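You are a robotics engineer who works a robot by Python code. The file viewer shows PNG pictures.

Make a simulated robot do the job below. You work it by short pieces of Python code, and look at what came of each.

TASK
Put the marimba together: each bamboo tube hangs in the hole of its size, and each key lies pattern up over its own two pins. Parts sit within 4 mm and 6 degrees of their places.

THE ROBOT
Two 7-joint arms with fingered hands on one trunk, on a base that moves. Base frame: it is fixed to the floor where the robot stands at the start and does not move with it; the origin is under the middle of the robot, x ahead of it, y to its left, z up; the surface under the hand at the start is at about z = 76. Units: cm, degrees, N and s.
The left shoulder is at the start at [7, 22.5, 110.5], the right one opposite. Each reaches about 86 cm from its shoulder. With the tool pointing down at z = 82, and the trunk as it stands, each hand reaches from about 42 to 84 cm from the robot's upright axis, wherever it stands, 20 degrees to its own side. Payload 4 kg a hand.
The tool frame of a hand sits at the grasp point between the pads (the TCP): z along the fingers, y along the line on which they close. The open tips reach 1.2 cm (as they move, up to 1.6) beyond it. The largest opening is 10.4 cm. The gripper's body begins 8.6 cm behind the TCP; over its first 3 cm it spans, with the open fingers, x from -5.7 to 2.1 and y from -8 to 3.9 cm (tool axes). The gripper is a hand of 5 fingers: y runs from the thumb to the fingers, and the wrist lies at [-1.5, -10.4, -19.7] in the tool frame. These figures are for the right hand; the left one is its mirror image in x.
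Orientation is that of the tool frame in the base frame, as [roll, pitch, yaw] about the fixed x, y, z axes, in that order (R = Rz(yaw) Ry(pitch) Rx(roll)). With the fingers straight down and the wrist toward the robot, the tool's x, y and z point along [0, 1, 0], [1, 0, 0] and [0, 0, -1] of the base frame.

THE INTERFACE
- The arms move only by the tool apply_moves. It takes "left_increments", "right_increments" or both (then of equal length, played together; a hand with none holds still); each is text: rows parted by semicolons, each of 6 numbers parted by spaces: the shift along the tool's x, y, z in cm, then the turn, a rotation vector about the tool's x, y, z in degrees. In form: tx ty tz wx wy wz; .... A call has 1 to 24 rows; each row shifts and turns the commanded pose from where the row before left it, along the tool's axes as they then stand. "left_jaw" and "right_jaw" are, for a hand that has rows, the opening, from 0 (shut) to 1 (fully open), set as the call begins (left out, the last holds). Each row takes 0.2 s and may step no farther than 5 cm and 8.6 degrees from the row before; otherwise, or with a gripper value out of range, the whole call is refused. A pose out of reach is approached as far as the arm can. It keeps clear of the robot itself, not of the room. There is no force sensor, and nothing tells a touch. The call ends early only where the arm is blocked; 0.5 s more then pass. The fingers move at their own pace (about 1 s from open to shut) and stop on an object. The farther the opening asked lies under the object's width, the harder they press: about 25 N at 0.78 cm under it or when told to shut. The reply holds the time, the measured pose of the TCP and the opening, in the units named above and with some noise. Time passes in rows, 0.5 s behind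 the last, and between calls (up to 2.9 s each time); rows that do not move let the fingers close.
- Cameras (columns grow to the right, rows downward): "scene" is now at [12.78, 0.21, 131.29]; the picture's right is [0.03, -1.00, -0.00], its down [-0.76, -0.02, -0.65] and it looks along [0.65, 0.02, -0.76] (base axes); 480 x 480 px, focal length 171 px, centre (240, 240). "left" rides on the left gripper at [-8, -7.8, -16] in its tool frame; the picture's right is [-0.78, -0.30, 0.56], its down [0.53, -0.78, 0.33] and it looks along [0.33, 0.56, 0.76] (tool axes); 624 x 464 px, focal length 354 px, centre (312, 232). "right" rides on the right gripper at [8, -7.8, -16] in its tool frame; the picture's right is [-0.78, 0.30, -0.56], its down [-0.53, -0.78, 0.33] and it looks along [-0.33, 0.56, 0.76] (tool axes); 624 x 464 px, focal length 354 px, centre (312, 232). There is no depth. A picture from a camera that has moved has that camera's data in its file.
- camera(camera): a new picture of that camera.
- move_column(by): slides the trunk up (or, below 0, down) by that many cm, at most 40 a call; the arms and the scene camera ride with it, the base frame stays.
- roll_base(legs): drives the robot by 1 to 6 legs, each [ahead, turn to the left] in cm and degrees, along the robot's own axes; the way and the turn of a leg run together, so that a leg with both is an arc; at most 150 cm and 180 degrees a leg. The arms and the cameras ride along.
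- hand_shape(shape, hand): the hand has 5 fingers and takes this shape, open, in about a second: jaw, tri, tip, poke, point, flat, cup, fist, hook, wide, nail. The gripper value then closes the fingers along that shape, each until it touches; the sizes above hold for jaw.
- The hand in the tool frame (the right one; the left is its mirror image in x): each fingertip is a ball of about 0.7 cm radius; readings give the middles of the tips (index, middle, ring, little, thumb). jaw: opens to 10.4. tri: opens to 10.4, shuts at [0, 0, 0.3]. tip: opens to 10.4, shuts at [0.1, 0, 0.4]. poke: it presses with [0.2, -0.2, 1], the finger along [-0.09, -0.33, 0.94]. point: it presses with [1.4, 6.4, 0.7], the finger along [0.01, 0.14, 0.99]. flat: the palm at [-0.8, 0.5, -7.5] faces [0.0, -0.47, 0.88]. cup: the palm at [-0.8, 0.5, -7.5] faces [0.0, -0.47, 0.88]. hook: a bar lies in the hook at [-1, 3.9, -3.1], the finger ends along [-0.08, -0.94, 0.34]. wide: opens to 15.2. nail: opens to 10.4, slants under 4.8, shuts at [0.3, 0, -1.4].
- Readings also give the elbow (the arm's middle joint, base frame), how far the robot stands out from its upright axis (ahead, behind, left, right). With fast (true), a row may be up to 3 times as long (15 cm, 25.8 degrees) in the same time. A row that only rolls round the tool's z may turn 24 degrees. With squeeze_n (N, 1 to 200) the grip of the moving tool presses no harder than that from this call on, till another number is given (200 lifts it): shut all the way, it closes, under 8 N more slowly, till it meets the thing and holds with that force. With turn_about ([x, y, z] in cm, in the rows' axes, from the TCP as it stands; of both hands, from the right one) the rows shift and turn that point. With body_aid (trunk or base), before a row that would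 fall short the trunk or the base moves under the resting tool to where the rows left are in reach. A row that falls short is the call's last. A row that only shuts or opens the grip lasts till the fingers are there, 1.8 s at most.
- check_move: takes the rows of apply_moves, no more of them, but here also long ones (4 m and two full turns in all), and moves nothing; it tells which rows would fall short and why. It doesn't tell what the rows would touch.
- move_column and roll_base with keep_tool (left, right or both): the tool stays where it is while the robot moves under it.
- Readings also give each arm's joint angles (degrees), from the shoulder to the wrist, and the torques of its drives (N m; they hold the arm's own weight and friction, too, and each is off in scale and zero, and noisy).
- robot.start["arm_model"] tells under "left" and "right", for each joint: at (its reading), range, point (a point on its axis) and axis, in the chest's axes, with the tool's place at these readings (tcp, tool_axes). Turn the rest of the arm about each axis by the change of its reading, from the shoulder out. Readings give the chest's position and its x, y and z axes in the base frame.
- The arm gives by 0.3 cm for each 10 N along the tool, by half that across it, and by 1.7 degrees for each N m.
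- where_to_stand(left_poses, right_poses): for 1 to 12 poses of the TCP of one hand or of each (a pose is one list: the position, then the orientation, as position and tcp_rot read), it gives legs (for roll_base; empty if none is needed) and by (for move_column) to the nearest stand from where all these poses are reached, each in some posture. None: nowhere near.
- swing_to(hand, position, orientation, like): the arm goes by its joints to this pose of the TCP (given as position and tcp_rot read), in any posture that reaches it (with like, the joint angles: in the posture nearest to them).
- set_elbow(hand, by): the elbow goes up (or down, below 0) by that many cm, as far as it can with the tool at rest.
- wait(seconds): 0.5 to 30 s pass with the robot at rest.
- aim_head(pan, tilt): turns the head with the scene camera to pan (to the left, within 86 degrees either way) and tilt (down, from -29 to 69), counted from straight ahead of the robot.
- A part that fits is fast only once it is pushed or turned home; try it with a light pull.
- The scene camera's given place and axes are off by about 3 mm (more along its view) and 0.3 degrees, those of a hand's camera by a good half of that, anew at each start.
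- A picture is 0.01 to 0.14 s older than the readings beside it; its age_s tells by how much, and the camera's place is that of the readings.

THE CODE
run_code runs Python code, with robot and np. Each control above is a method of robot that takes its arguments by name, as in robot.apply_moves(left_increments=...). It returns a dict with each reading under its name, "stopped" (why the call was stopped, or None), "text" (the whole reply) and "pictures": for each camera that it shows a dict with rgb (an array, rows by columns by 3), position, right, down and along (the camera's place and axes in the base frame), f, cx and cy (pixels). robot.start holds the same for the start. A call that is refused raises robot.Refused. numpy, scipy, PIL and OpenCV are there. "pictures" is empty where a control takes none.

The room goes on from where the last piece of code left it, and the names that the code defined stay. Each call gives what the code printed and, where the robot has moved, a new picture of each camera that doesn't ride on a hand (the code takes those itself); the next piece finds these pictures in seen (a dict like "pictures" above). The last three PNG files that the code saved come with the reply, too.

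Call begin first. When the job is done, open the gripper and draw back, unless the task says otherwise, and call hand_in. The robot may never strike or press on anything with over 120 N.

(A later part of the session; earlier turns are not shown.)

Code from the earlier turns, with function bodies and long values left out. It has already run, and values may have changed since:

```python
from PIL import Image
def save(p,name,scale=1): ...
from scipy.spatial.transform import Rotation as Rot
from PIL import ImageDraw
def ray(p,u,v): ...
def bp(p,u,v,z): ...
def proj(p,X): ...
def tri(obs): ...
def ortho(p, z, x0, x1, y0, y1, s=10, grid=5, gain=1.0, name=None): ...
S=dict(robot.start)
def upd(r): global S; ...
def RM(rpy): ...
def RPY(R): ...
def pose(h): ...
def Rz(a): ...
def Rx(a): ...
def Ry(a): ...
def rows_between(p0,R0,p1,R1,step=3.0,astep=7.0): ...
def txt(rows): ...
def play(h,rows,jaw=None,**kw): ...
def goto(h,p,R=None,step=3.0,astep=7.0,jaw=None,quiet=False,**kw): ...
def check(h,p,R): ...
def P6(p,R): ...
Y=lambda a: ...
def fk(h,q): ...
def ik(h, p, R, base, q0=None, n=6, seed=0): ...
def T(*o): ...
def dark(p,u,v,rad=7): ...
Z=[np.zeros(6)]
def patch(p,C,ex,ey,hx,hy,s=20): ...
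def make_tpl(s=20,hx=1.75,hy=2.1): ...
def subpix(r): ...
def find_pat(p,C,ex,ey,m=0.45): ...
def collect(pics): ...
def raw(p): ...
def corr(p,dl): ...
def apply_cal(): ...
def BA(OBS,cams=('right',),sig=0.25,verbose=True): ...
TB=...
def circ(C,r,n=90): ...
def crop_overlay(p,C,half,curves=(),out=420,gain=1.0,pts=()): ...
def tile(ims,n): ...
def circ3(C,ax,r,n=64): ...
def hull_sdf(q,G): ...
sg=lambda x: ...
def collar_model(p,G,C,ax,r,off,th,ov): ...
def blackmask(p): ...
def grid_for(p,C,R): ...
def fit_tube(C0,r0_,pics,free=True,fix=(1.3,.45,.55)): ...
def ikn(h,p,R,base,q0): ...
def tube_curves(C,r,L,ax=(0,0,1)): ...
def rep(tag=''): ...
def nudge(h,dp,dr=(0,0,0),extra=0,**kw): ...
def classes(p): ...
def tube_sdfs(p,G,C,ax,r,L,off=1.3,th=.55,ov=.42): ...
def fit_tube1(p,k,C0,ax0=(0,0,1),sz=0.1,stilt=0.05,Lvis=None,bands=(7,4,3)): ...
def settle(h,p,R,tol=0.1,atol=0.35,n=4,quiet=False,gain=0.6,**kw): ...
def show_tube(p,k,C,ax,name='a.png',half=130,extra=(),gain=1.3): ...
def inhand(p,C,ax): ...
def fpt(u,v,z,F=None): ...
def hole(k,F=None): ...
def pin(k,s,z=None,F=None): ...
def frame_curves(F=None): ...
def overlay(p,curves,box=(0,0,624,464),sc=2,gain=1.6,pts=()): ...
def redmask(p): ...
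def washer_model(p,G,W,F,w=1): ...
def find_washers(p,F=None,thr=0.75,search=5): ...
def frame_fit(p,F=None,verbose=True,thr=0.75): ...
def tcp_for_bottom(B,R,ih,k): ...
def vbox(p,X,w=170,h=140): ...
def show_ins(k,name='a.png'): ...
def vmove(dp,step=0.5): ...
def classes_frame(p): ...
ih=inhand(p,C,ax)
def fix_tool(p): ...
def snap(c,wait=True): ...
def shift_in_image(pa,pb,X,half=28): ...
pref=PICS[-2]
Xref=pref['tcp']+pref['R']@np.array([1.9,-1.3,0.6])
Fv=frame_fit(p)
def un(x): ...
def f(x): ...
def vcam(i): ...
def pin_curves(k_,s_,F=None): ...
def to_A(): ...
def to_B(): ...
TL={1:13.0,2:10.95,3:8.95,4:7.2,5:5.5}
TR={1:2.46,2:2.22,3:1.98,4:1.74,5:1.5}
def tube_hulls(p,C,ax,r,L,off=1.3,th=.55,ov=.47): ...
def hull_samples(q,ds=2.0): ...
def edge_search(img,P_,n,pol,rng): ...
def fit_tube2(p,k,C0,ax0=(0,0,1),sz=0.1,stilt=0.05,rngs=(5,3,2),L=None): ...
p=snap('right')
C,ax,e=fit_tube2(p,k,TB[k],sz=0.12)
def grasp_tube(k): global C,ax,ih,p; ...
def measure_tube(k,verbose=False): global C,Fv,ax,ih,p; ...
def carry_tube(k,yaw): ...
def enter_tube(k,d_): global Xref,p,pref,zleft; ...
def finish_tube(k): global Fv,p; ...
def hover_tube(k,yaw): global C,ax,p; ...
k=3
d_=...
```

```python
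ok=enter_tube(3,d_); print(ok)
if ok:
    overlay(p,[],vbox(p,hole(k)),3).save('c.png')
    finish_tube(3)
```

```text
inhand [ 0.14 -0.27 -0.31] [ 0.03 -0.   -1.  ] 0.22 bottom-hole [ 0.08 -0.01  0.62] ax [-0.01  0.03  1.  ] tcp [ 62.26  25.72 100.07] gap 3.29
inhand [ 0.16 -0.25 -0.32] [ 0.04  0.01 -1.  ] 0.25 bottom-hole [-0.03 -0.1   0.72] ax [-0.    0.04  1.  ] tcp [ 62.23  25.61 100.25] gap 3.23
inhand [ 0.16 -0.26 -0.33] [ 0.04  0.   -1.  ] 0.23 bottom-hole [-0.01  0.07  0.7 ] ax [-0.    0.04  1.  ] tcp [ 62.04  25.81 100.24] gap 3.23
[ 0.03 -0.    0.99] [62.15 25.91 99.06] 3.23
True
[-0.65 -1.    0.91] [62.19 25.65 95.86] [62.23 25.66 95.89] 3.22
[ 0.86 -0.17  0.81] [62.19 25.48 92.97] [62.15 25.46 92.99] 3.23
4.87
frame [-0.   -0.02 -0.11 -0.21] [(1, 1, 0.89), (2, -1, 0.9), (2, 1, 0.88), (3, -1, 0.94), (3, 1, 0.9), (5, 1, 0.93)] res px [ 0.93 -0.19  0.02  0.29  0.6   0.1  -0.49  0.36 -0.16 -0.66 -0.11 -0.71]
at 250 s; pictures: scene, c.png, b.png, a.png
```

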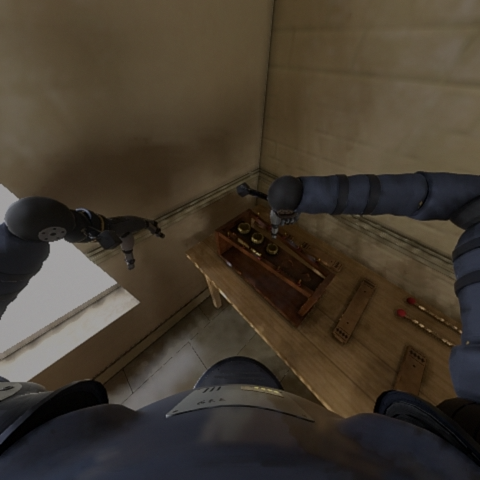

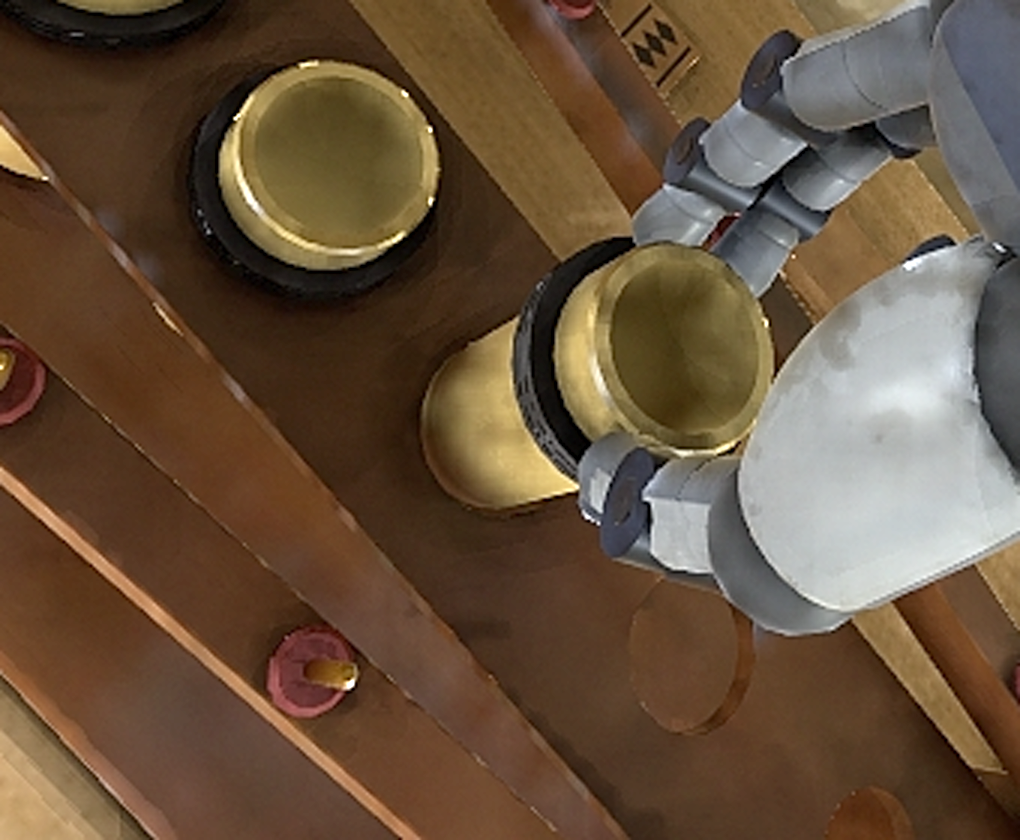

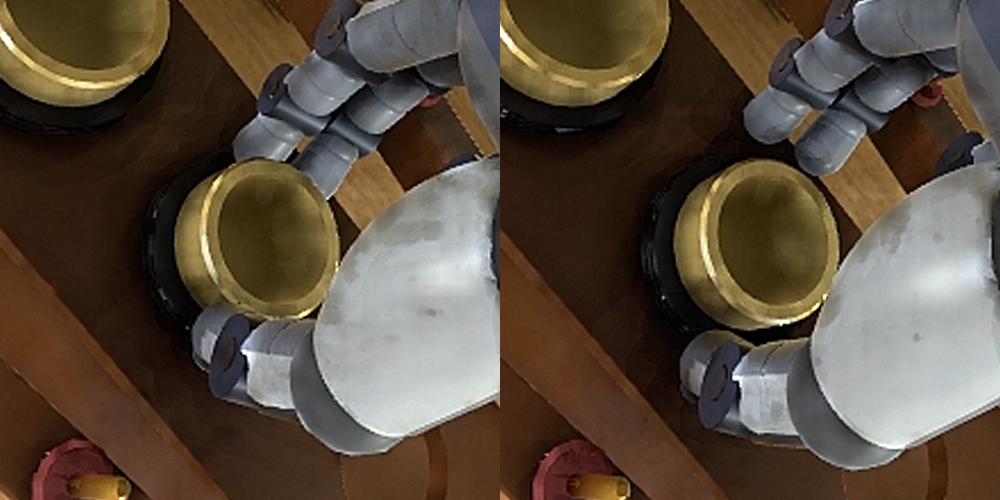

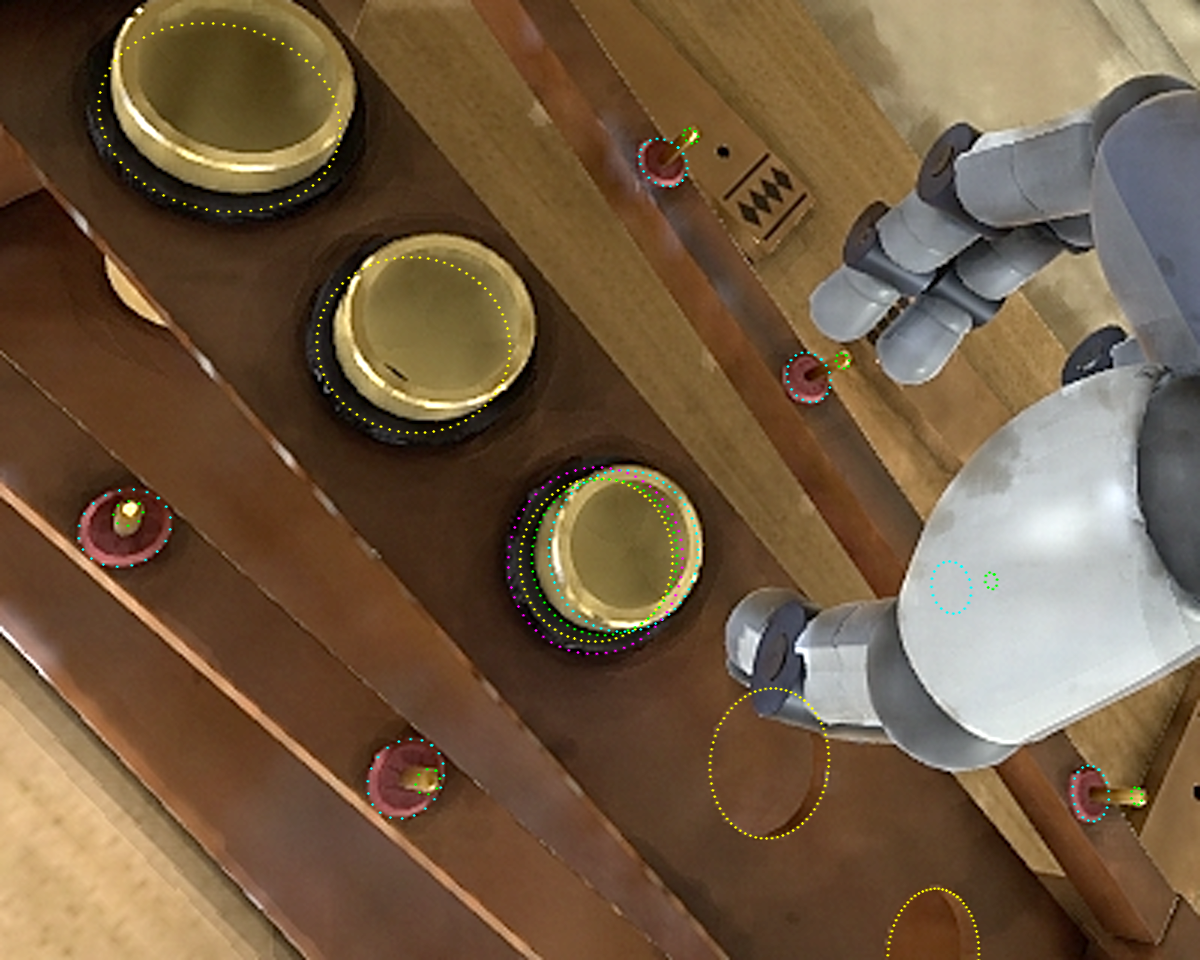

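```python
goto('right',[62,26,104],Y(40))
to_A()
Lp0,LR0=pose('left'); print(Lp0,RPY(LR0))
print(check('left',[44,24,104],Y(-55))[:150])
goto('left',[44,24,104],Y(-55))
q=snap('left')
Xh=np.array([57,-2,104.])
ex=q['position']-(Xh+[0,0,4]); ex/=np.linalg.norm(ex); ey=np.cross([0,0,-1.],ex); ey/=np.linalg.norm(ey); Rs=np.stack([ex,ey,np.cross(ex,ey)],1)
print(q['position'],proj(q,Xh),RPY(Rs),check('right',Xh,Rs)[:150])
```

```text
right at [ 62.04  26.03 103.91] err [ 0.04  0.03 -0.09] rot err [-0.22 -0.05  0.2 ] gap 4.87
[-0.23, -0.06, -0.3] [59.4, 27.0, 59.4, 49.1]
[ 41.95  26.54 104.17] [179.9  -0.3  69.7]
every row is in reach
left fingertips at the last pose, as now bent (base frame): [[46.8, 18.9, 103.6], [48.3, 19.8, 103.5], [49.8, 20.7, 103.9], [50.
left at [ 44.02  24.04 104.05] err [0.02 0.04 0.05] rot err [ 0.08  0.06 -0.2 ] gap 10.37
[ 32.96  25.96 119.95] [260.9    9.85] [180.   -17.96 130.69] every row is in reach
right fingertips at the last pose, as now bent (base frame): [[58.7, 0.7, 104.0], [59.8, -0.6, 103.5], [59.1, -5.7, 108.6], [59.
at 255 s; pictures: scene
```

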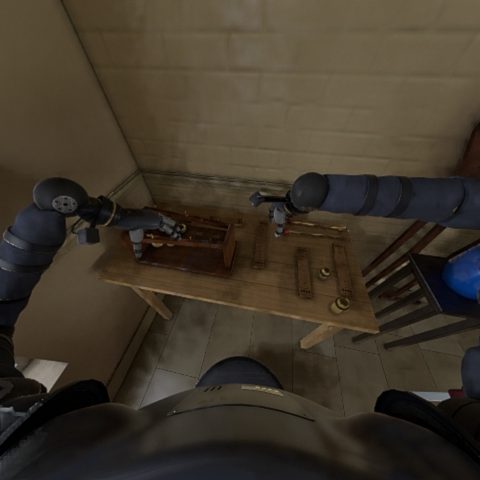

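```python
RL=Rot.from_rotvec(np.radians(-18)*np.array([np.sin(np.radians(40)),np.cos(np.radians(40)),0])).as_matrix()@Y(-55)
print(check('left',[46,24,108],RL)[:100])
goto('left',[46,24,108],RL)
q=snap('left')
Xh=np.array([55,-8,95.])
ex=q['position']-(Xh+[0,0,4]); ex/=np.linalg.norm(ex); ey=np.cross([0,0,-1.],ex); ey/=np.linalg.norm(ey); Rs=np.stack([ex,ey,np.cross(ex,ey)],1)
print(q['position'],proj(q,Xh),RPY(Rs),check('right',Xh,Rs)[:100])
goto('right',Xh,Rs)
ims=[]
for g in (3.0,4.9):
    play('right',Z,jaw=g/10.4); q=snap('left'); t,R=pose('right')
    im,_=patch(q,t+R@np.array([.4,-4,-10]),R[:,1],R[:,2],14,14,28); im=np.clip(im*1.4,0,255).astype(np.uint8)
    I=Image.fromarray(im); D=ImageDraw.Draw(I,'RGBA')
    for v in range(-18,11,2): D.line([((v+18)*28,0),((v+18)*28,784)],fill=(0,255,255,60 if v else 160)); D.text(((v+18)*28+2,2),str(v),fill=(0,255,255,255))
    for v in range(-24,5,2): D.line([(0,(v+24)*28),(784,(v+24)*28)],fill=(0,255,255,60 if v else 160)); D.text((2,(v+24)*28+2),str(v),fill=(0,255,255,255))
    ims.append(np.array(I)); print(S['right_finger_gap'],S['right_fingertips'])
tile(ims,2).save('a.png'); save(q,'b.png',1.5)
```

```text
every row is in reach
left fingertips at the last pose, as now bent (base frame): [[48.8, 19.0, 109.
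left at [ 46.24  24.07 108.02] err [0.24 0.07 0.02] rot err [ 0.05  0.14 -0.19] gap 10.37
[ 31.78  28.85 120.14] [419.45 101.28] [180.   -25.89 122.22] every row is in reach
right fingertips at the last pose, as now bent (base frame): [[57.1, -5.6, 95.
right at [55.1  -8.27 95.23] err [ 0.1  -0.27  0.23] rot err [ 0.06 -0.07  0.14] gap 4.87
3.0 [[0.87, 2.15, 0.36], [-0.93, 2.25, 0.43], [-2.48, -0.73, -5.44], [-3.61, -0.8, -6.24], [0.06, -2.34, 0.33]]
4.84 [[0.92, 3.04, 0.41], [-0.92, 3.18, 0.43], [-2.48, -0.73, -5.44], [-3.61, -0.8, -6.24], [0.02, -3.19, 0.28]]
at 262 s; pictures: scene, a.png, b.png
```

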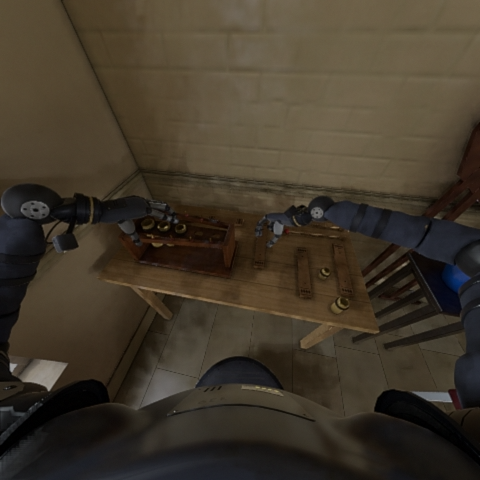

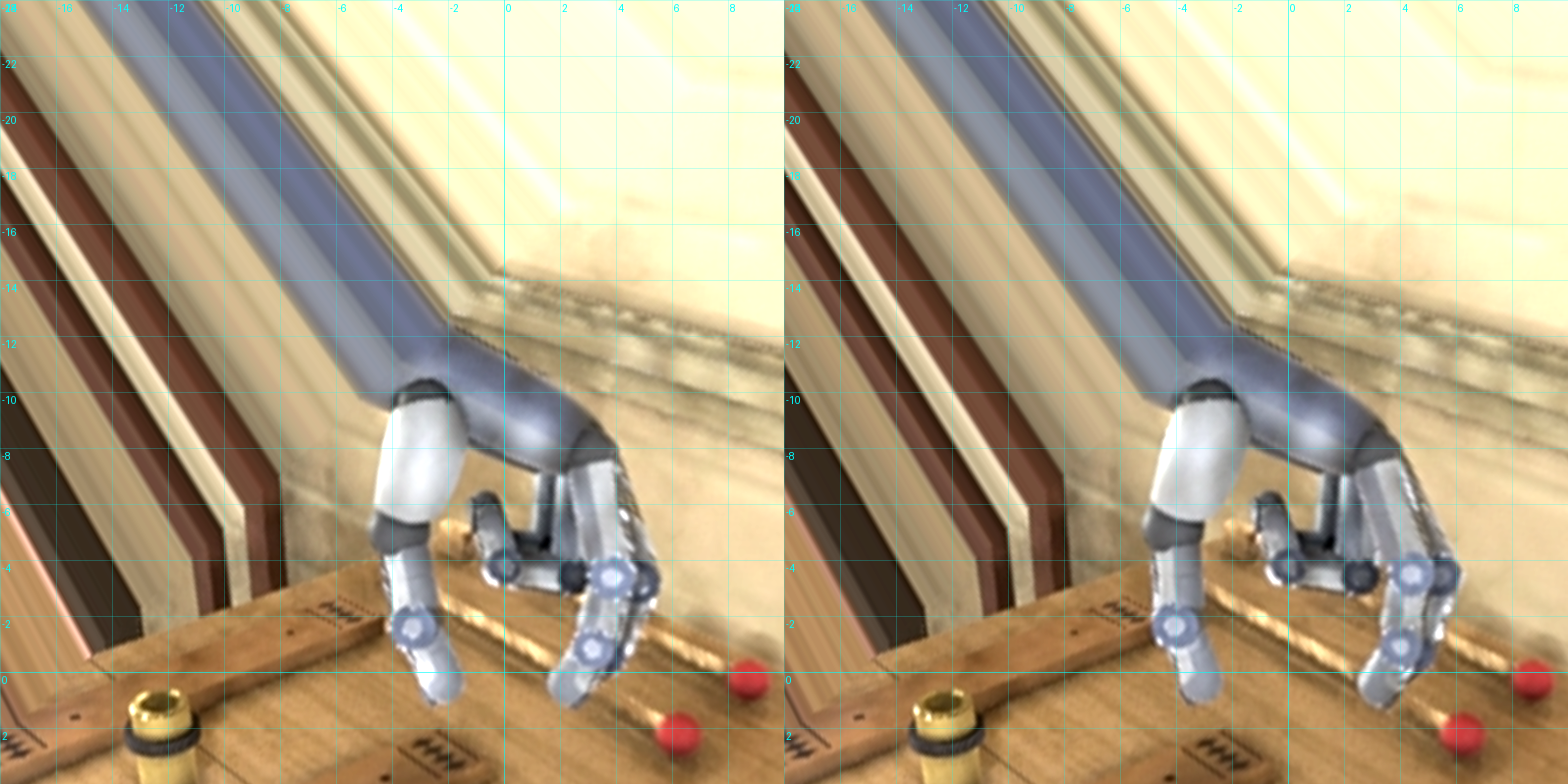

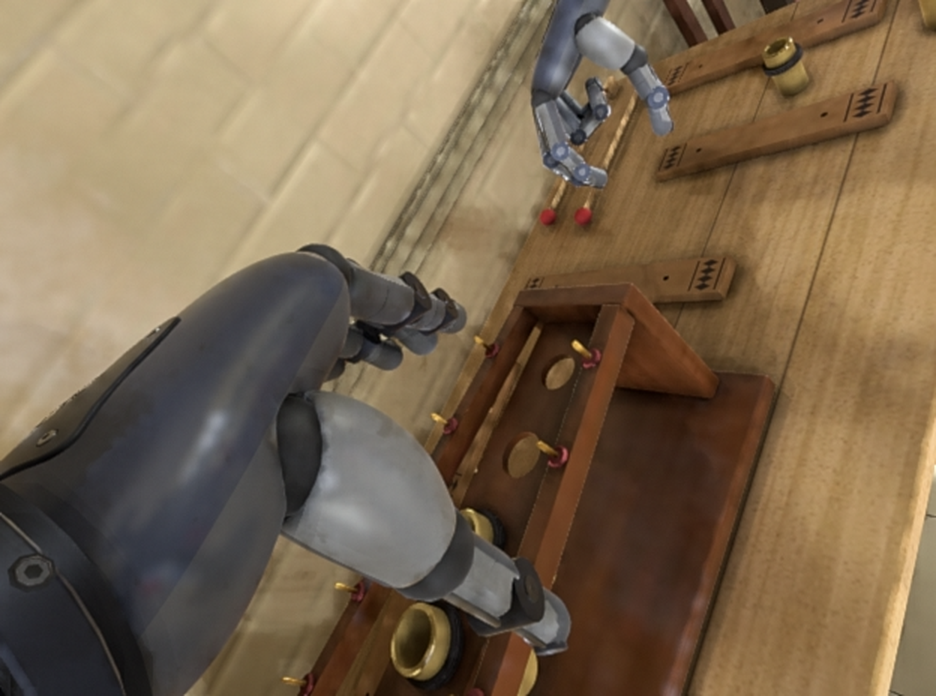

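```python
goto('right',[52,-18,100],Y(15))
goto('left',[42,27,105],Y(-20)); print(S['left_elbow'],S['stands out'])
for base in [(0,0,0,122),(7.8,1.4,20,122),(13.2,4,35,122)]:
    for kk,yw in ((4,25),(5,35)):
        o=ikn('right',hole(kk)+[0,0,2],Y(yw),base,[90,40,-90,100,50,-80,80]); print(base,kk,round(o[0],2),round(o[1],1),o[2].round(0),o[3].round(0))
k=4; hover_tube(4,10)
```

```text
right at [ 51.98 -18.06  99.81] err [-0.02 -0.06 -0.19] rot err [-0.   0.  -0.3] gap 4.84
left at [ 41.97  26.82 104.97] err [-0.03 -0.18 -0.03] rot err [-0.11 -0.6   0.2 ] gap 10.37
[14.45, 51.56, 108.54] [58.8, 27.0, 59.9, 55.5]
(0, 0, 0, 122) 4 0.0 14.3 [ 77.  -9. -87.  59.  48. -62.  51.] [ 38. -16. 115.]
(0, 0, 0, 122) 5 0.0 29.7 [ 73.   7. -82.  77.  50. -62.  39.] [ 39. -24. 112.]
(7.8, 1.4, 20, 122) 4 0.0 37.1 [ 76.  25. -90. 103.  41. -78.  78.] [ 54. -18. 115.]
(7.8, 1.4, 20, 122) 5 0.0 28.5 [ 70.  40. -84. 115.  41. -73.  65.] [ 52. -27. 113.]
(13.2, 4, 35, 122) 4 0.0 16.1 [ 75.  47. -93. 128.  37. -87.  94.] [ 64. -16. 116.]
(13.2, 4, 35, 122) 5 0.0 4.8 [ 63.  65. -83. 139.  33. -78.  79.] [ 60. -26. 115.]
every row is in reach
right fingertips at the last pose, as now bent (base frame): [[39.5, -34.7, 99.5], [39.9, -36.4, 99.5], [36.3, -38.7, 105.4], [36.4, -39.8, 106.1], [33.4, -36.6, 99.6]]
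right at [ 36.56 -35.82  99.98] err [-0.04  0.43  0.14] rot err [0.2  0.04 0.3 ] gap 5.33
every row is in reach
right fingertips at the last pose, as now bent (base frame): [[39.8, -35.1, 82.9], [40.2, -36.9, 82.9], [36.3, -39.1, 88.8], [36.4, -40.2, 89.5], [33.2, -37.2, 83.0]]
right at [ 36.7  -36.48  88.41] err [ 0.1  -0.23  0.07] rot err [-0.23  0.16 -0.3 ] gap 5.33
right at [ 36.54 -36.41  84.96] err [-0.06 -0.16 -0.18] rot err [ 0.04 -0.2   0.3 ] gap 5.33
[ 36.45 -36.18  83.42] 0.22801279870645888 rel [-0.09  0.14 -1.6 ] [82.3, 95.7, -120.9, 129.9, 28.7, -32.7, 55.6] [5.02, -56.02, 120.58]
at 271 s; pictures: scene, a.png
```

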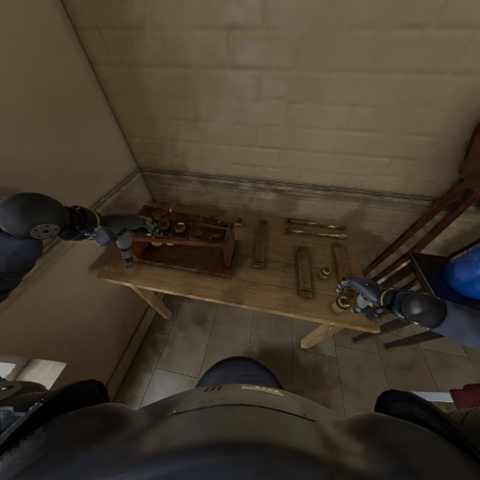

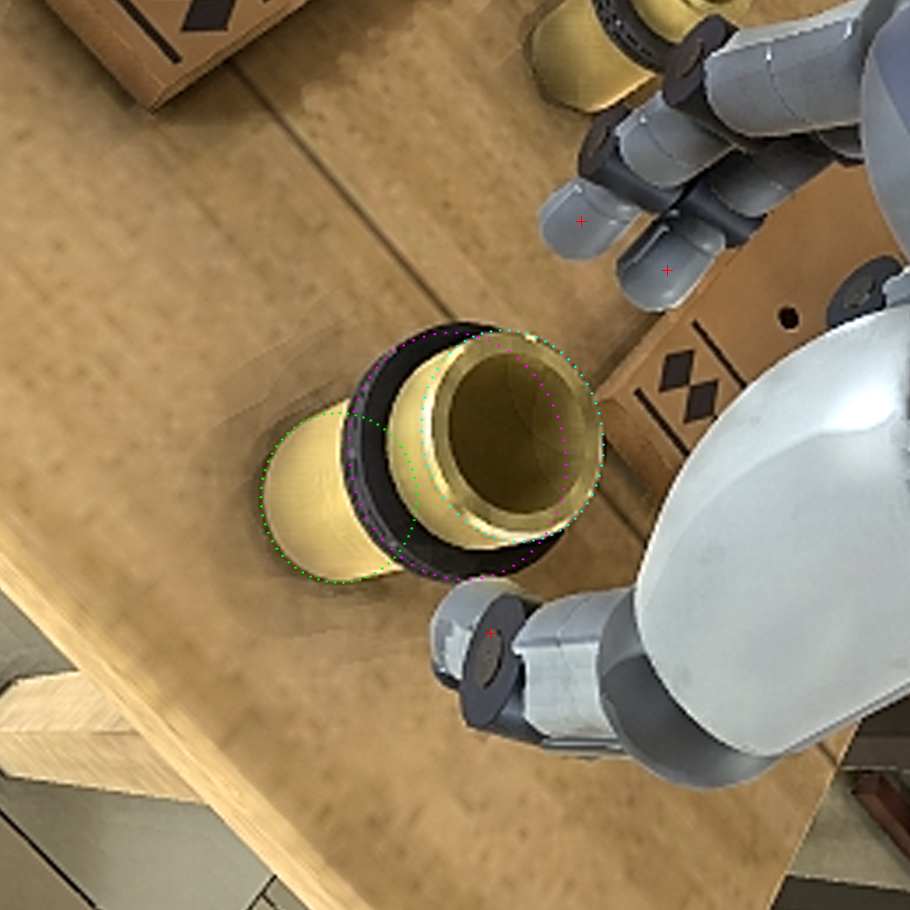

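```python
def to_stand(deg):
    x,y,h=S['robot x, y, heading']
    r=upd(robot.roll_base(legs=[[0.4*(deg-h),deg-h]])); print(S['robot x, y, heading'],S['stands out'])
def stand_xy(deg):
    Rr=0.4/np.radians(1); a_=np.radians(deg); return np.array([Rr*np.sin(a_),Rr*(1-np.cos(a_)),0])
def carry_tube(k,yaw,deg=35):
    zc=99+TL[k]
    vmove([0,0,zc-pose('right')[0][2]],1.5)
    W=hole(k); rel=Rz(-deg)@(W-stand_xy(deg))
    print(check('right',[rel[0],rel[1],zc],Y(yaw-deg))[:60])
    goto('right',[rel[0],rel[1],zc],Y(yaw-deg),step=2,astep=5)
    to_stand(deg)
    d_=measure_tube(k,True)
    vmove(np.r_[-d_[:2],0],1); vmove([0,0,2.0-d_[2]],1)
    d_=measure_tube(k,True); show_ins(k)
    return d_
if grasp_tube(4): d_=carry_tube(4,27,20); print(S['right_joint angles'])
```

```text
before close [ 0.08 -0.05 -0.22] 0.21 [ 36.48 -36.14  83.24]
gap 3.05
lifted (array([ 0.07, -0.25, -0.28]), array([-0.01, -0.  , -1.  ])) 0.3 2.56
every row is in reach
right fingertips at the last pose, as 
right at [ 55.3   -1.89 106.08] err [-0.1   0.36 -0.12] rot err [-0.19 -0.12  0.1 ] gap 2.58
[7.67, 0.98, 20.2] [61.4, 27.0, 60.0, 40.4]
frame [ 0.02 -0.09  0.17 -0.08] [(1, 1, 0.9), (2, -1, 0.96), (2, 1, 0.91), (3, -1, 0.95), (3, 1, 0.89), (4, -1, 0.94)] res px [ 0.36 -0.01 -0.15  0.56  0.2  -0.02 -0.07  0.1   0.24 -0.39 -0.29 -0.26]
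inhand [-0.   -0.26 -0.29] [ 0.01 -0.01 -1.  ] 0.22 bottom-hole [-0.53  0.52  8.28] ax [-0.02  0.01  1.  ] tcp [ 60.26  18.81 106.27] gap 2.55
frame [ 0.03 -0.07  0.09 -0.17] [(1, 1, 0.87), (2, -1, 0.96), (2, 1, 0.86), (3, -1, 0.96), (3, 1, 0.95), (4, -1, 0.95)] res px [ 0.6   0.2  -0.48  0.69  0.64 -0.28 -0.06  0.15  0.1  -0.42 -0.13 -0.37]
inhand [ 0.   -0.23 -0.29] [ 0.01  0.   -1.  ] 0.24 bottom-hole [-0.07 -0.04  1.93] ax [-0.01  0.01  1.  ] tcp [60.78 18.28 99.81] gap 2.61
[86.6, 25.9, -89.9, 104.8, 50.8, -78.6, 75.5]
at 291 s; pictures: scene, b.png, a.png
```

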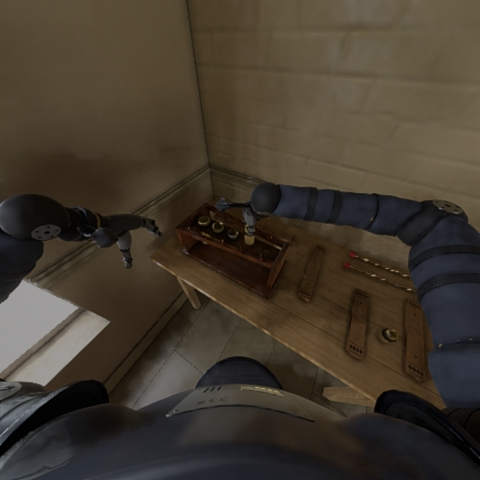

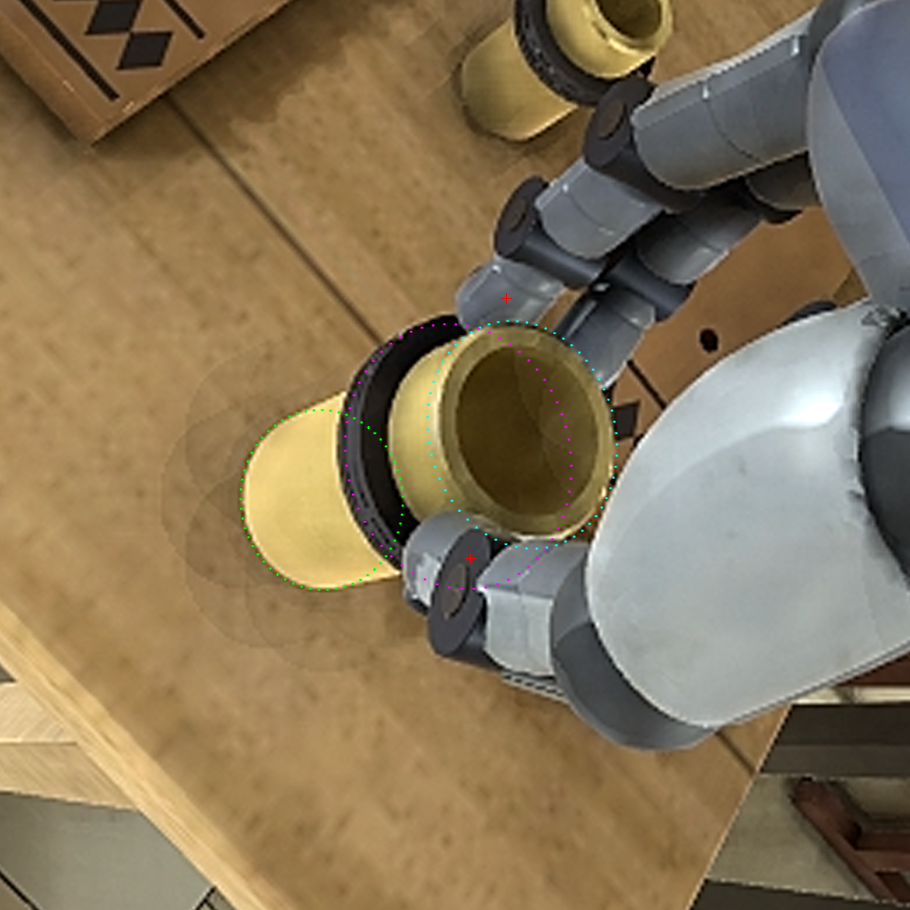

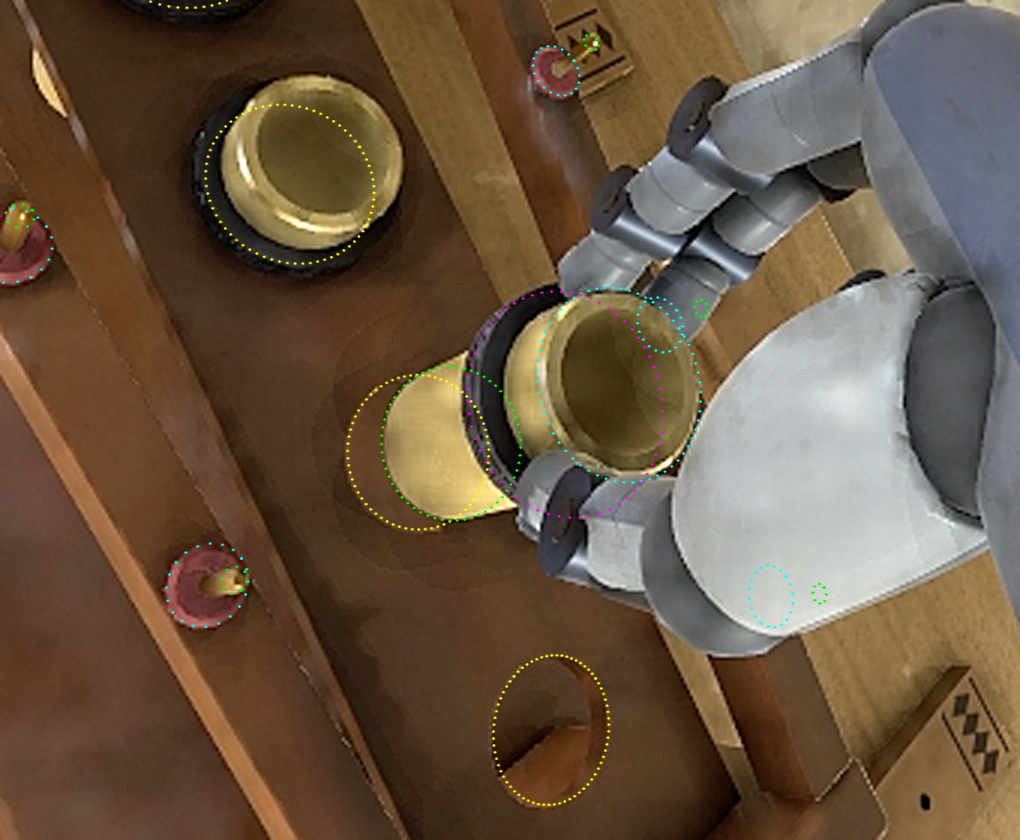

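```python
ok=enter_tube(4,d_); print(ok)
if ok:
    overlay(p,[],vbox(p,hole(k)),3).save('c.png')
    finish_tube(4)
```

```text
inhand [ 0.   -0.23 -0.3 ] [ 0.01 -0.   -1.  ] 0.27 bottom-hole [0.06 0.08 0.67] ax [-0.01  0.01  1.  ] tcp [60.9  18.49 98.6 ] gap 2.61
inhand [ 0.   -0.23 -0.3 ] [ 0.01 -0.   -1.  ] 0.3 bottom-hole [ 0.01 -0.04  0.76] ax [-0.01  0.01  1.  ] tcp [60.94 18.31 98.55] gap 2.61
[ 0.   -0.15  0.95] [60.9  18.25 97.12] 2.61
True
[ 0.17 -0.05  0.91] [60.81 18.25 95.16] [60.9  18.14 95.1 ] 2.61
[0.96 0.46 0.73] [60.82 18.31 93.01] [60.86 18.14 93.  ] 2.61
4.29
frame [ 0.06 -0.19  0.07 -0.11] [(1, 1, 0.85), (2, -1, 0.95), (2, 1, 0.92), (3, -1, 0.96), (3, 1, 0.93), (4, -1, 0.94), (4, 1, 0.92)] res px [ 0.73  0.19 -0.27  0.38  0.3   0.02 -0.21  0.32  0.06 -0.35 -0.25 -0.39  0.35 -0.44]
at 305 s; pictures: scene, c.png, b.png, a.png
```

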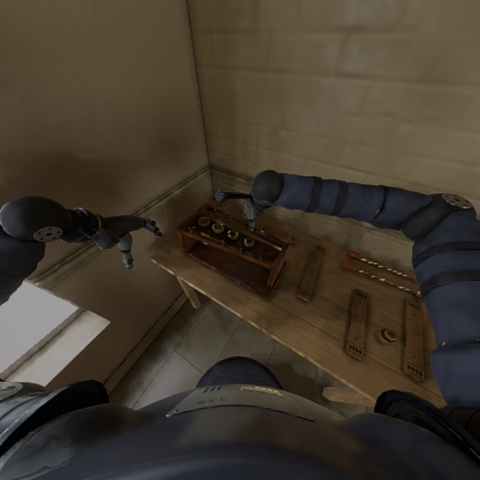

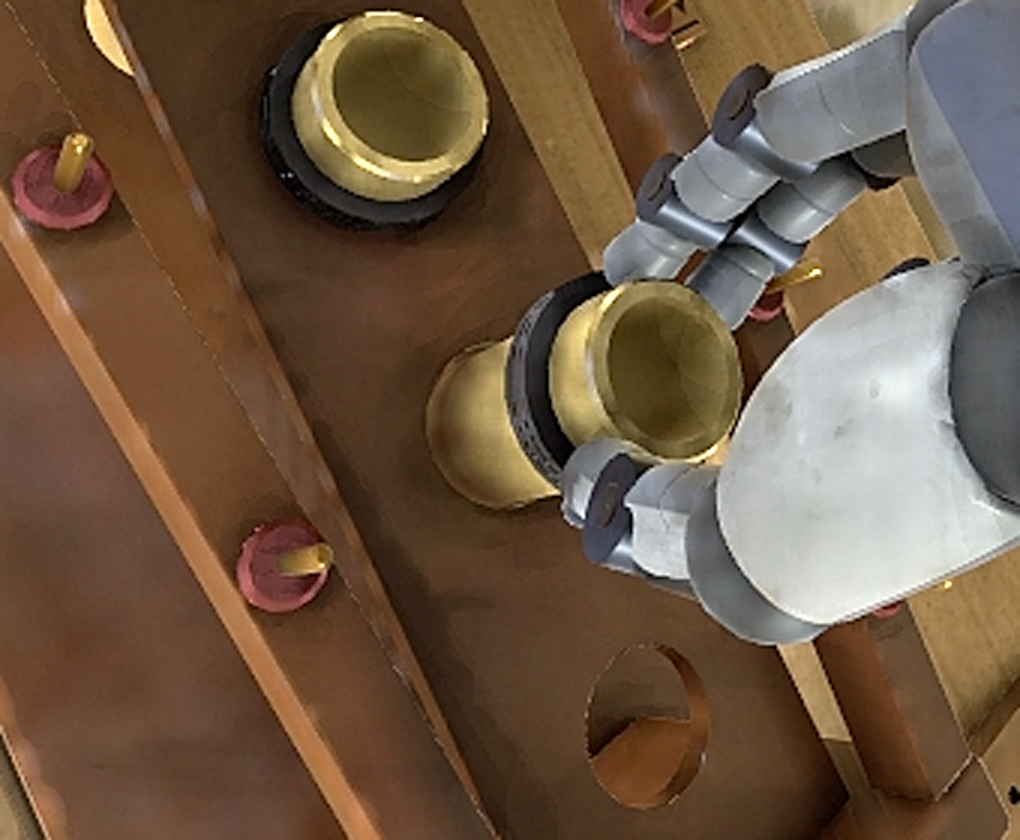

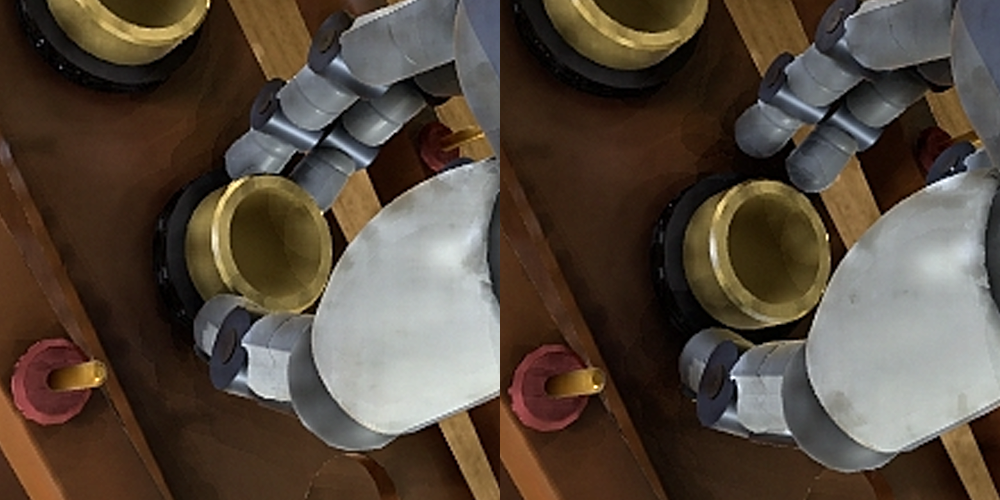

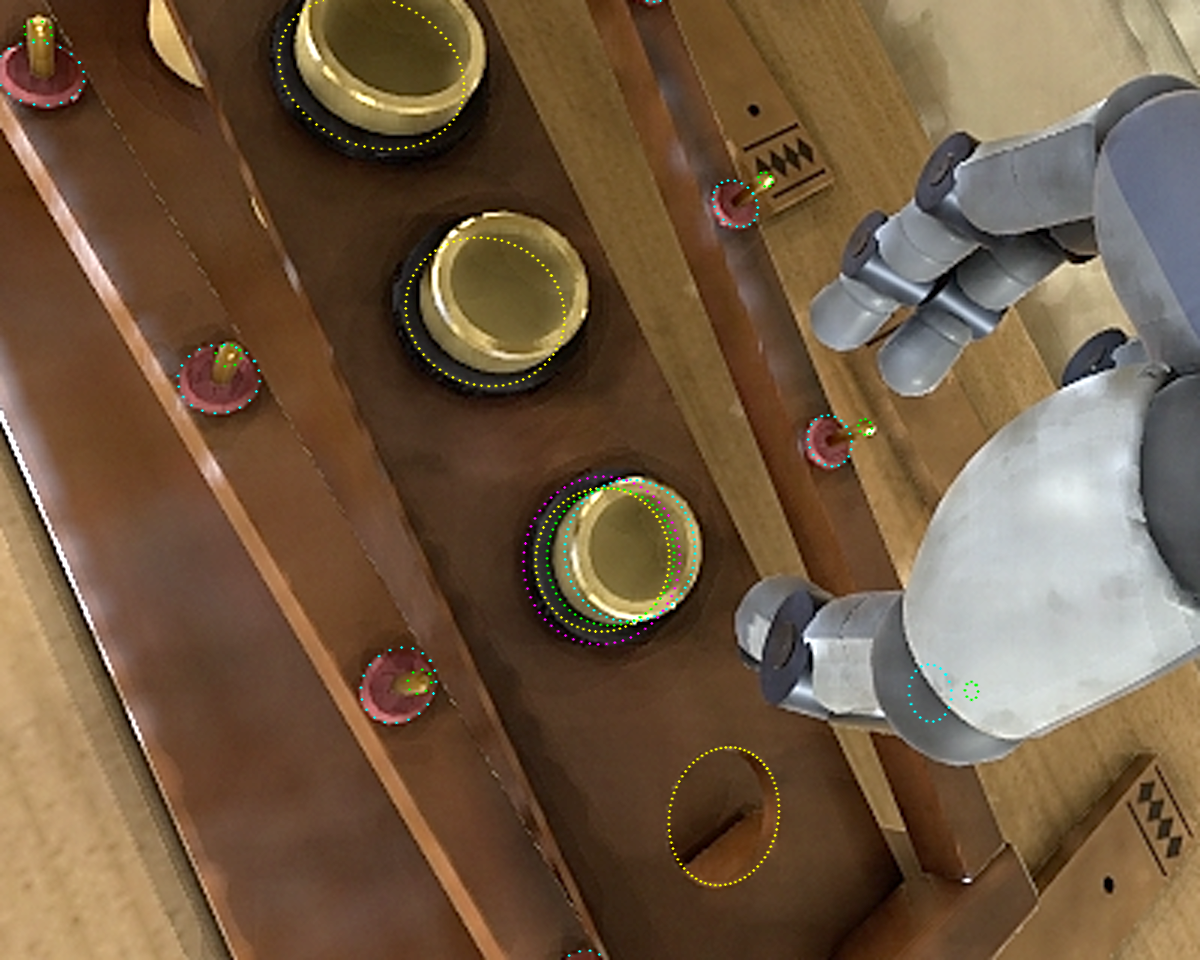

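```python
to_stand(0)
k=5; hover_tube(5,12)
```

```text
[-0.53, -0.45, -0.2] [62.4, 27.0, 60.0, 41.0]
every row is in reach
right fingertips at the last pose, as now bent (base frame): [[52.7, -33.4, 102.3], [53.1, -35.2, 102.4], [49.9, -37.5, 108.4], [49.9, -38.6, 109.0], [47.1, -35.6, 102.5]]
right at [ 50.   -34.95 102.86] err [-0.18 -0.   -0.01] rot err [ 0.24 -0.15 -0.2 ] gap 4.9
every row is in reach
right fingertips at the last pose, as now bent (base frame): [[53.1, -33.4, 81.1], [53.5, -35.2, 81.2], [50.0, -37.5, 87.2], [50.0, -38.7, 87.8], [46.9, -35.6, 81.3]]
right at [ 50.23 -34.89  86.43] err [ 0.05  0.06 -0.23] rot err [ 0.12 -0.08 -0.2 ] gap 4.9
right at [ 49.96 -34.98  83.56] err [-0.22 -0.03  0.1 ] rot err [-0.06  0.29  0.4 ] gap 4.9
[ 50.11 -34.96  81.75] 0.3948601042646942 rel [ 0.11 -0.02 -1.92] [65.8, 73.2, -95.9, 106.9, 46.4, -33.7, 43.6] [16.31, -53.85, 117.03]
at 313 s; pictures: scene, a.png
```

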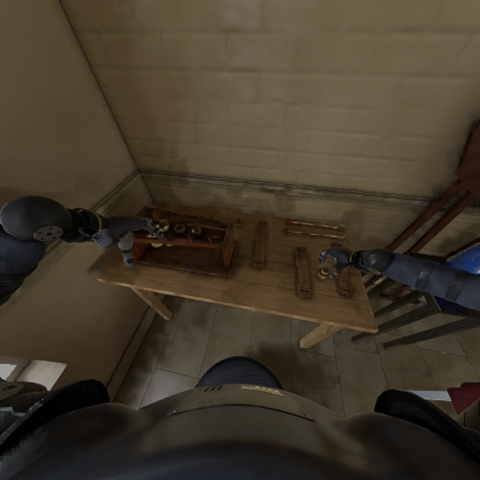

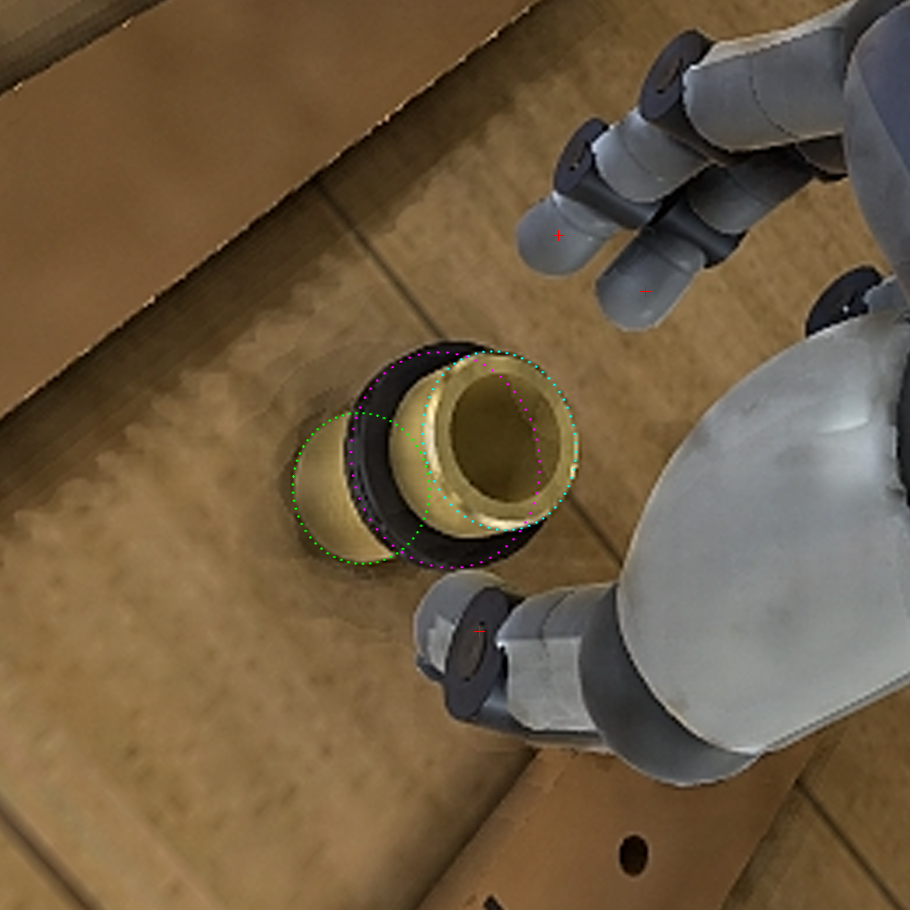

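```python
if grasp_tube(5): d_=carry_tube(5,36,16); print(S['right_joint angles'],S['right_fingertips'])
```

```text
before close [ 0.24 -0.18 -0.25] 0.39 [ 50.32 -35.01  81.64]
gap 2.37
lifted (array([ 0.1 , -0.08, -0.19]), array([ 0.02,  0.01, -1.  ])) 0.28 2.33
every row is in reach
right fingertips at the last pose, as 
right at [ 53.96  -4.98 104.52] err [ 0.09 -0.01  0.02] rot err [-0.19 -0.07 -0.4 ] gap 2.35
[6.28, 0.77, 16.1] [60.0, 27.0, 59.9, 45.3]
frame [ 0.06 -0.06  0.15  0.06] [(1, 1, 0.87), (2, -1, 0.95), (2, 1, 0.92), (3, -1, 0.95), (3, 1, 0.93), (4, -1, 0.95), (4, 1, 0.91), (5, -1, 0.93)] res px [ 0.44  0.2  -0.41  0.66  0.51  0.18 -0.35  0.05  0.04 -0.08 -0.16  0.02  0.42 -0.84 -0.02 -0.38]
inhand [ 0.04 -0.08 -0.2 ] [-0.01  0.01 -1.  ] 0.31 bottom-hole [-0.23  0.27  8.17] ax [ 0.02 -0.    1.  ] tcp [ 59.55  11.16 104.68] gap 2.29
frame [-0.08 -0.16  0.25 -0.14] [(2, 1, 0.9), (3, -1, 0.96), (3, 1, 0.92), (4, -1, 0.97), (4, 1, 0.92), (5, -1, 0.94)] res px [ 0.52  0.12 -0.64  0.42  0.3   0.04 -0.08 -0.05  0.2  -0.33 -0.06 -0.19]
inhand [ 0.01 -0.05 -0.23] [-0.03  0.02 -1.  ] 0.27 bottom-hole [-0.07  0.01  2.01] ax [ 0.03 -0.01  1.  ] tcp [59.62 10.79 98.29] gap 2.21
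[83.0, 33.8, -89.6, 109.4, 51.5, -68.9, 61.8] [[0.92, 1.72, 0.38], [-0.77, 1.83, 0.37], [-2.59, -0.5, -6.57], [-3.7, -0.46, -7.11], [-0.03, -1.8, 0.26]]
at 332 s; pictures: scene, b.png, a.png
```

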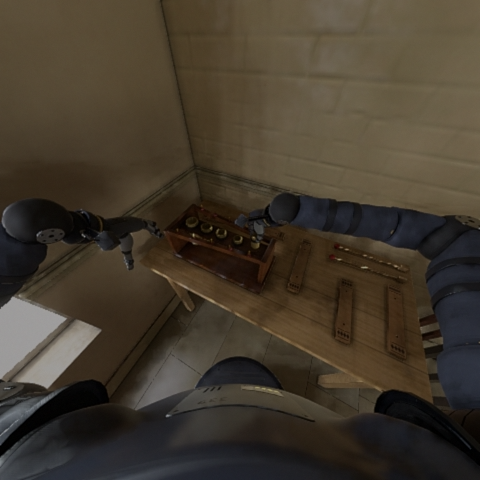

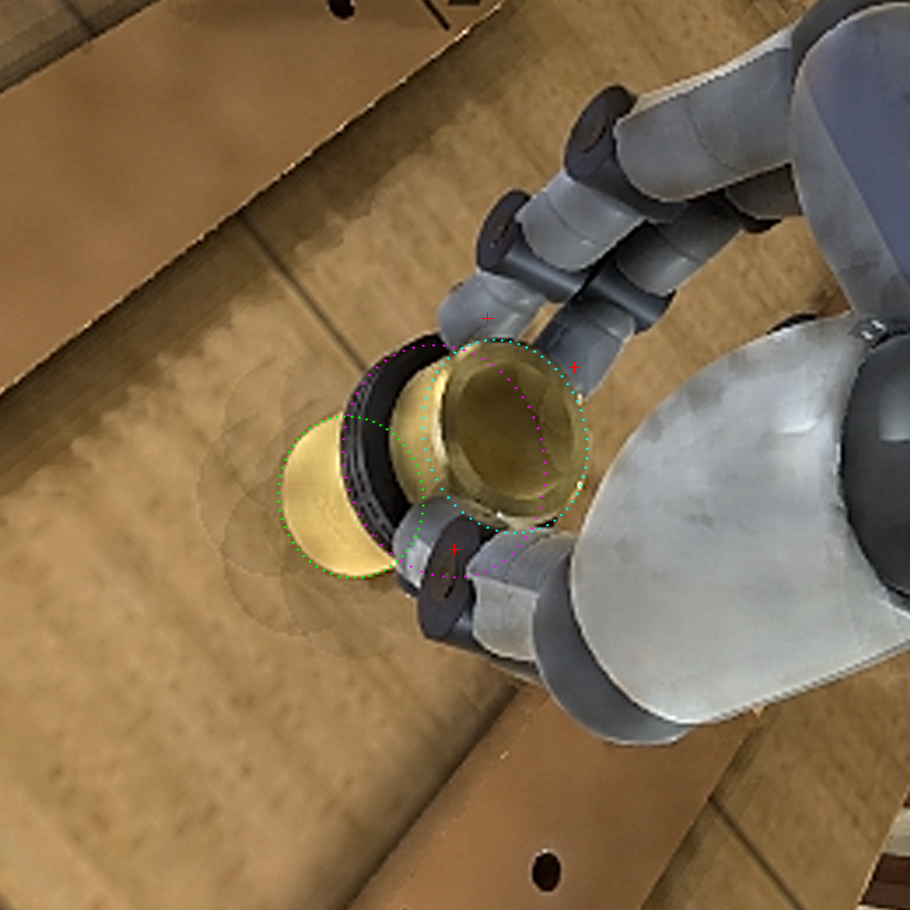

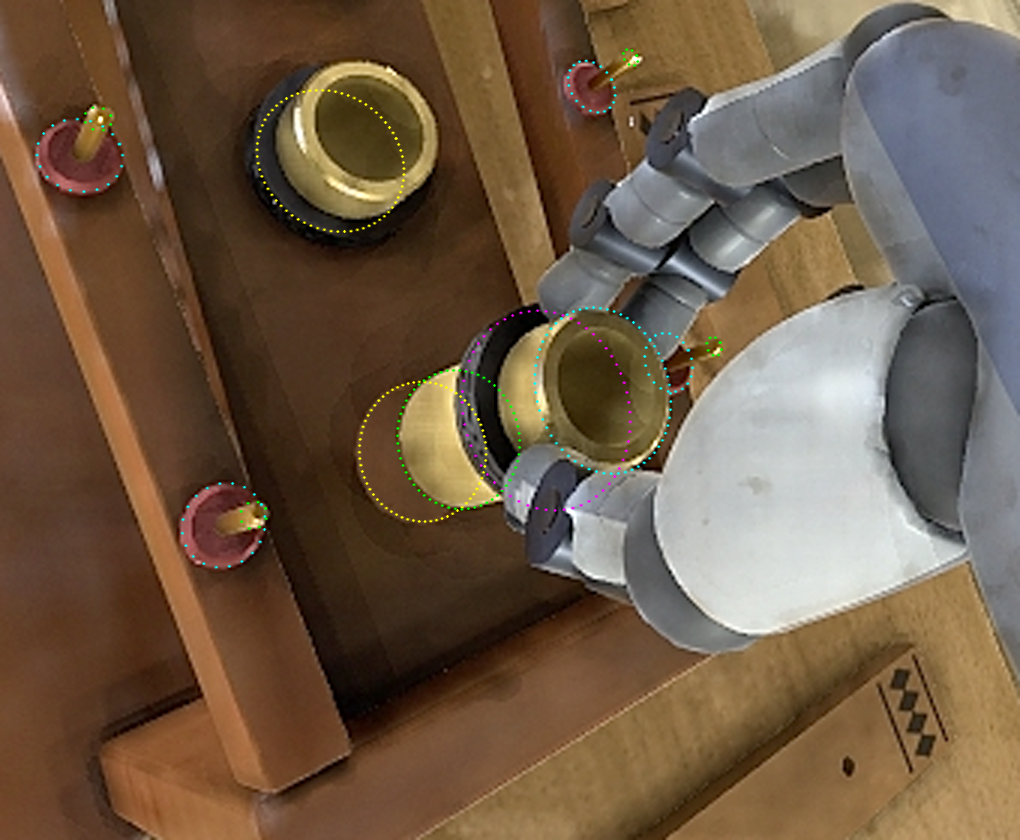

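```python
ok=enter_tube(5,d_); print(ok)
if ok:
    overlay(p,[],vbox(p,hole(k)),3).save('c.png')
    TR5=TR[5]; TR[5]=1.3
    finish_tube(5); TR[5]=TR5
```

```text
inhand [ 0.02 -0.07 -0.26] [-0.01  0.02 -1.  ] 0.32 bottom-hole [ 0.14 -0.07  0.69] ax [0.02 0.01 1.  ] tcp [59.81 10.74 96.98] gap 2.17
inhand [ 0.03 -0.08 -0.28] [-0.    0.01 -1.  ] 0.32 bottom-hole [0.   0.06 0.73] ax [0.01 0.01 1.  ] tcp [59.73 10.92 96.97] gap 2.17
[ 0.04 -0.18  0.96] [59.58 10.85 95.71] 2.2
True
[ 0.16 -0.06  0.9 ] [59.69 10.87 94.4 ] [59.69 10.8  94.33] 2.19
[ 0.03 -0.26  0.77] [59.57 10.99 92.98] [59.61 10.87 92.94] 2.25
3.45
frame [-0.04 -0.07  0.   -0.05] [(1, 1, 0.88), (2, -1, 0.96), (2, 1, 0.9), (3, -1, 0.93), (3, 1, 0.9), (4, -1, 0.92), (4, 1, 0.91), (5, -1, 0.93), (5, 1, 0.88)] res px [ 0.58  0.55 -0.46  0.63  0.5  -0.07 -0.38  0.37  0.11 -0.18 -0.32 -0.01  0.52 -0.16 -0.23 -0.26  0.77 -1.09]
at 346 s; pictures: scene, c.png, b.png, a.png
```

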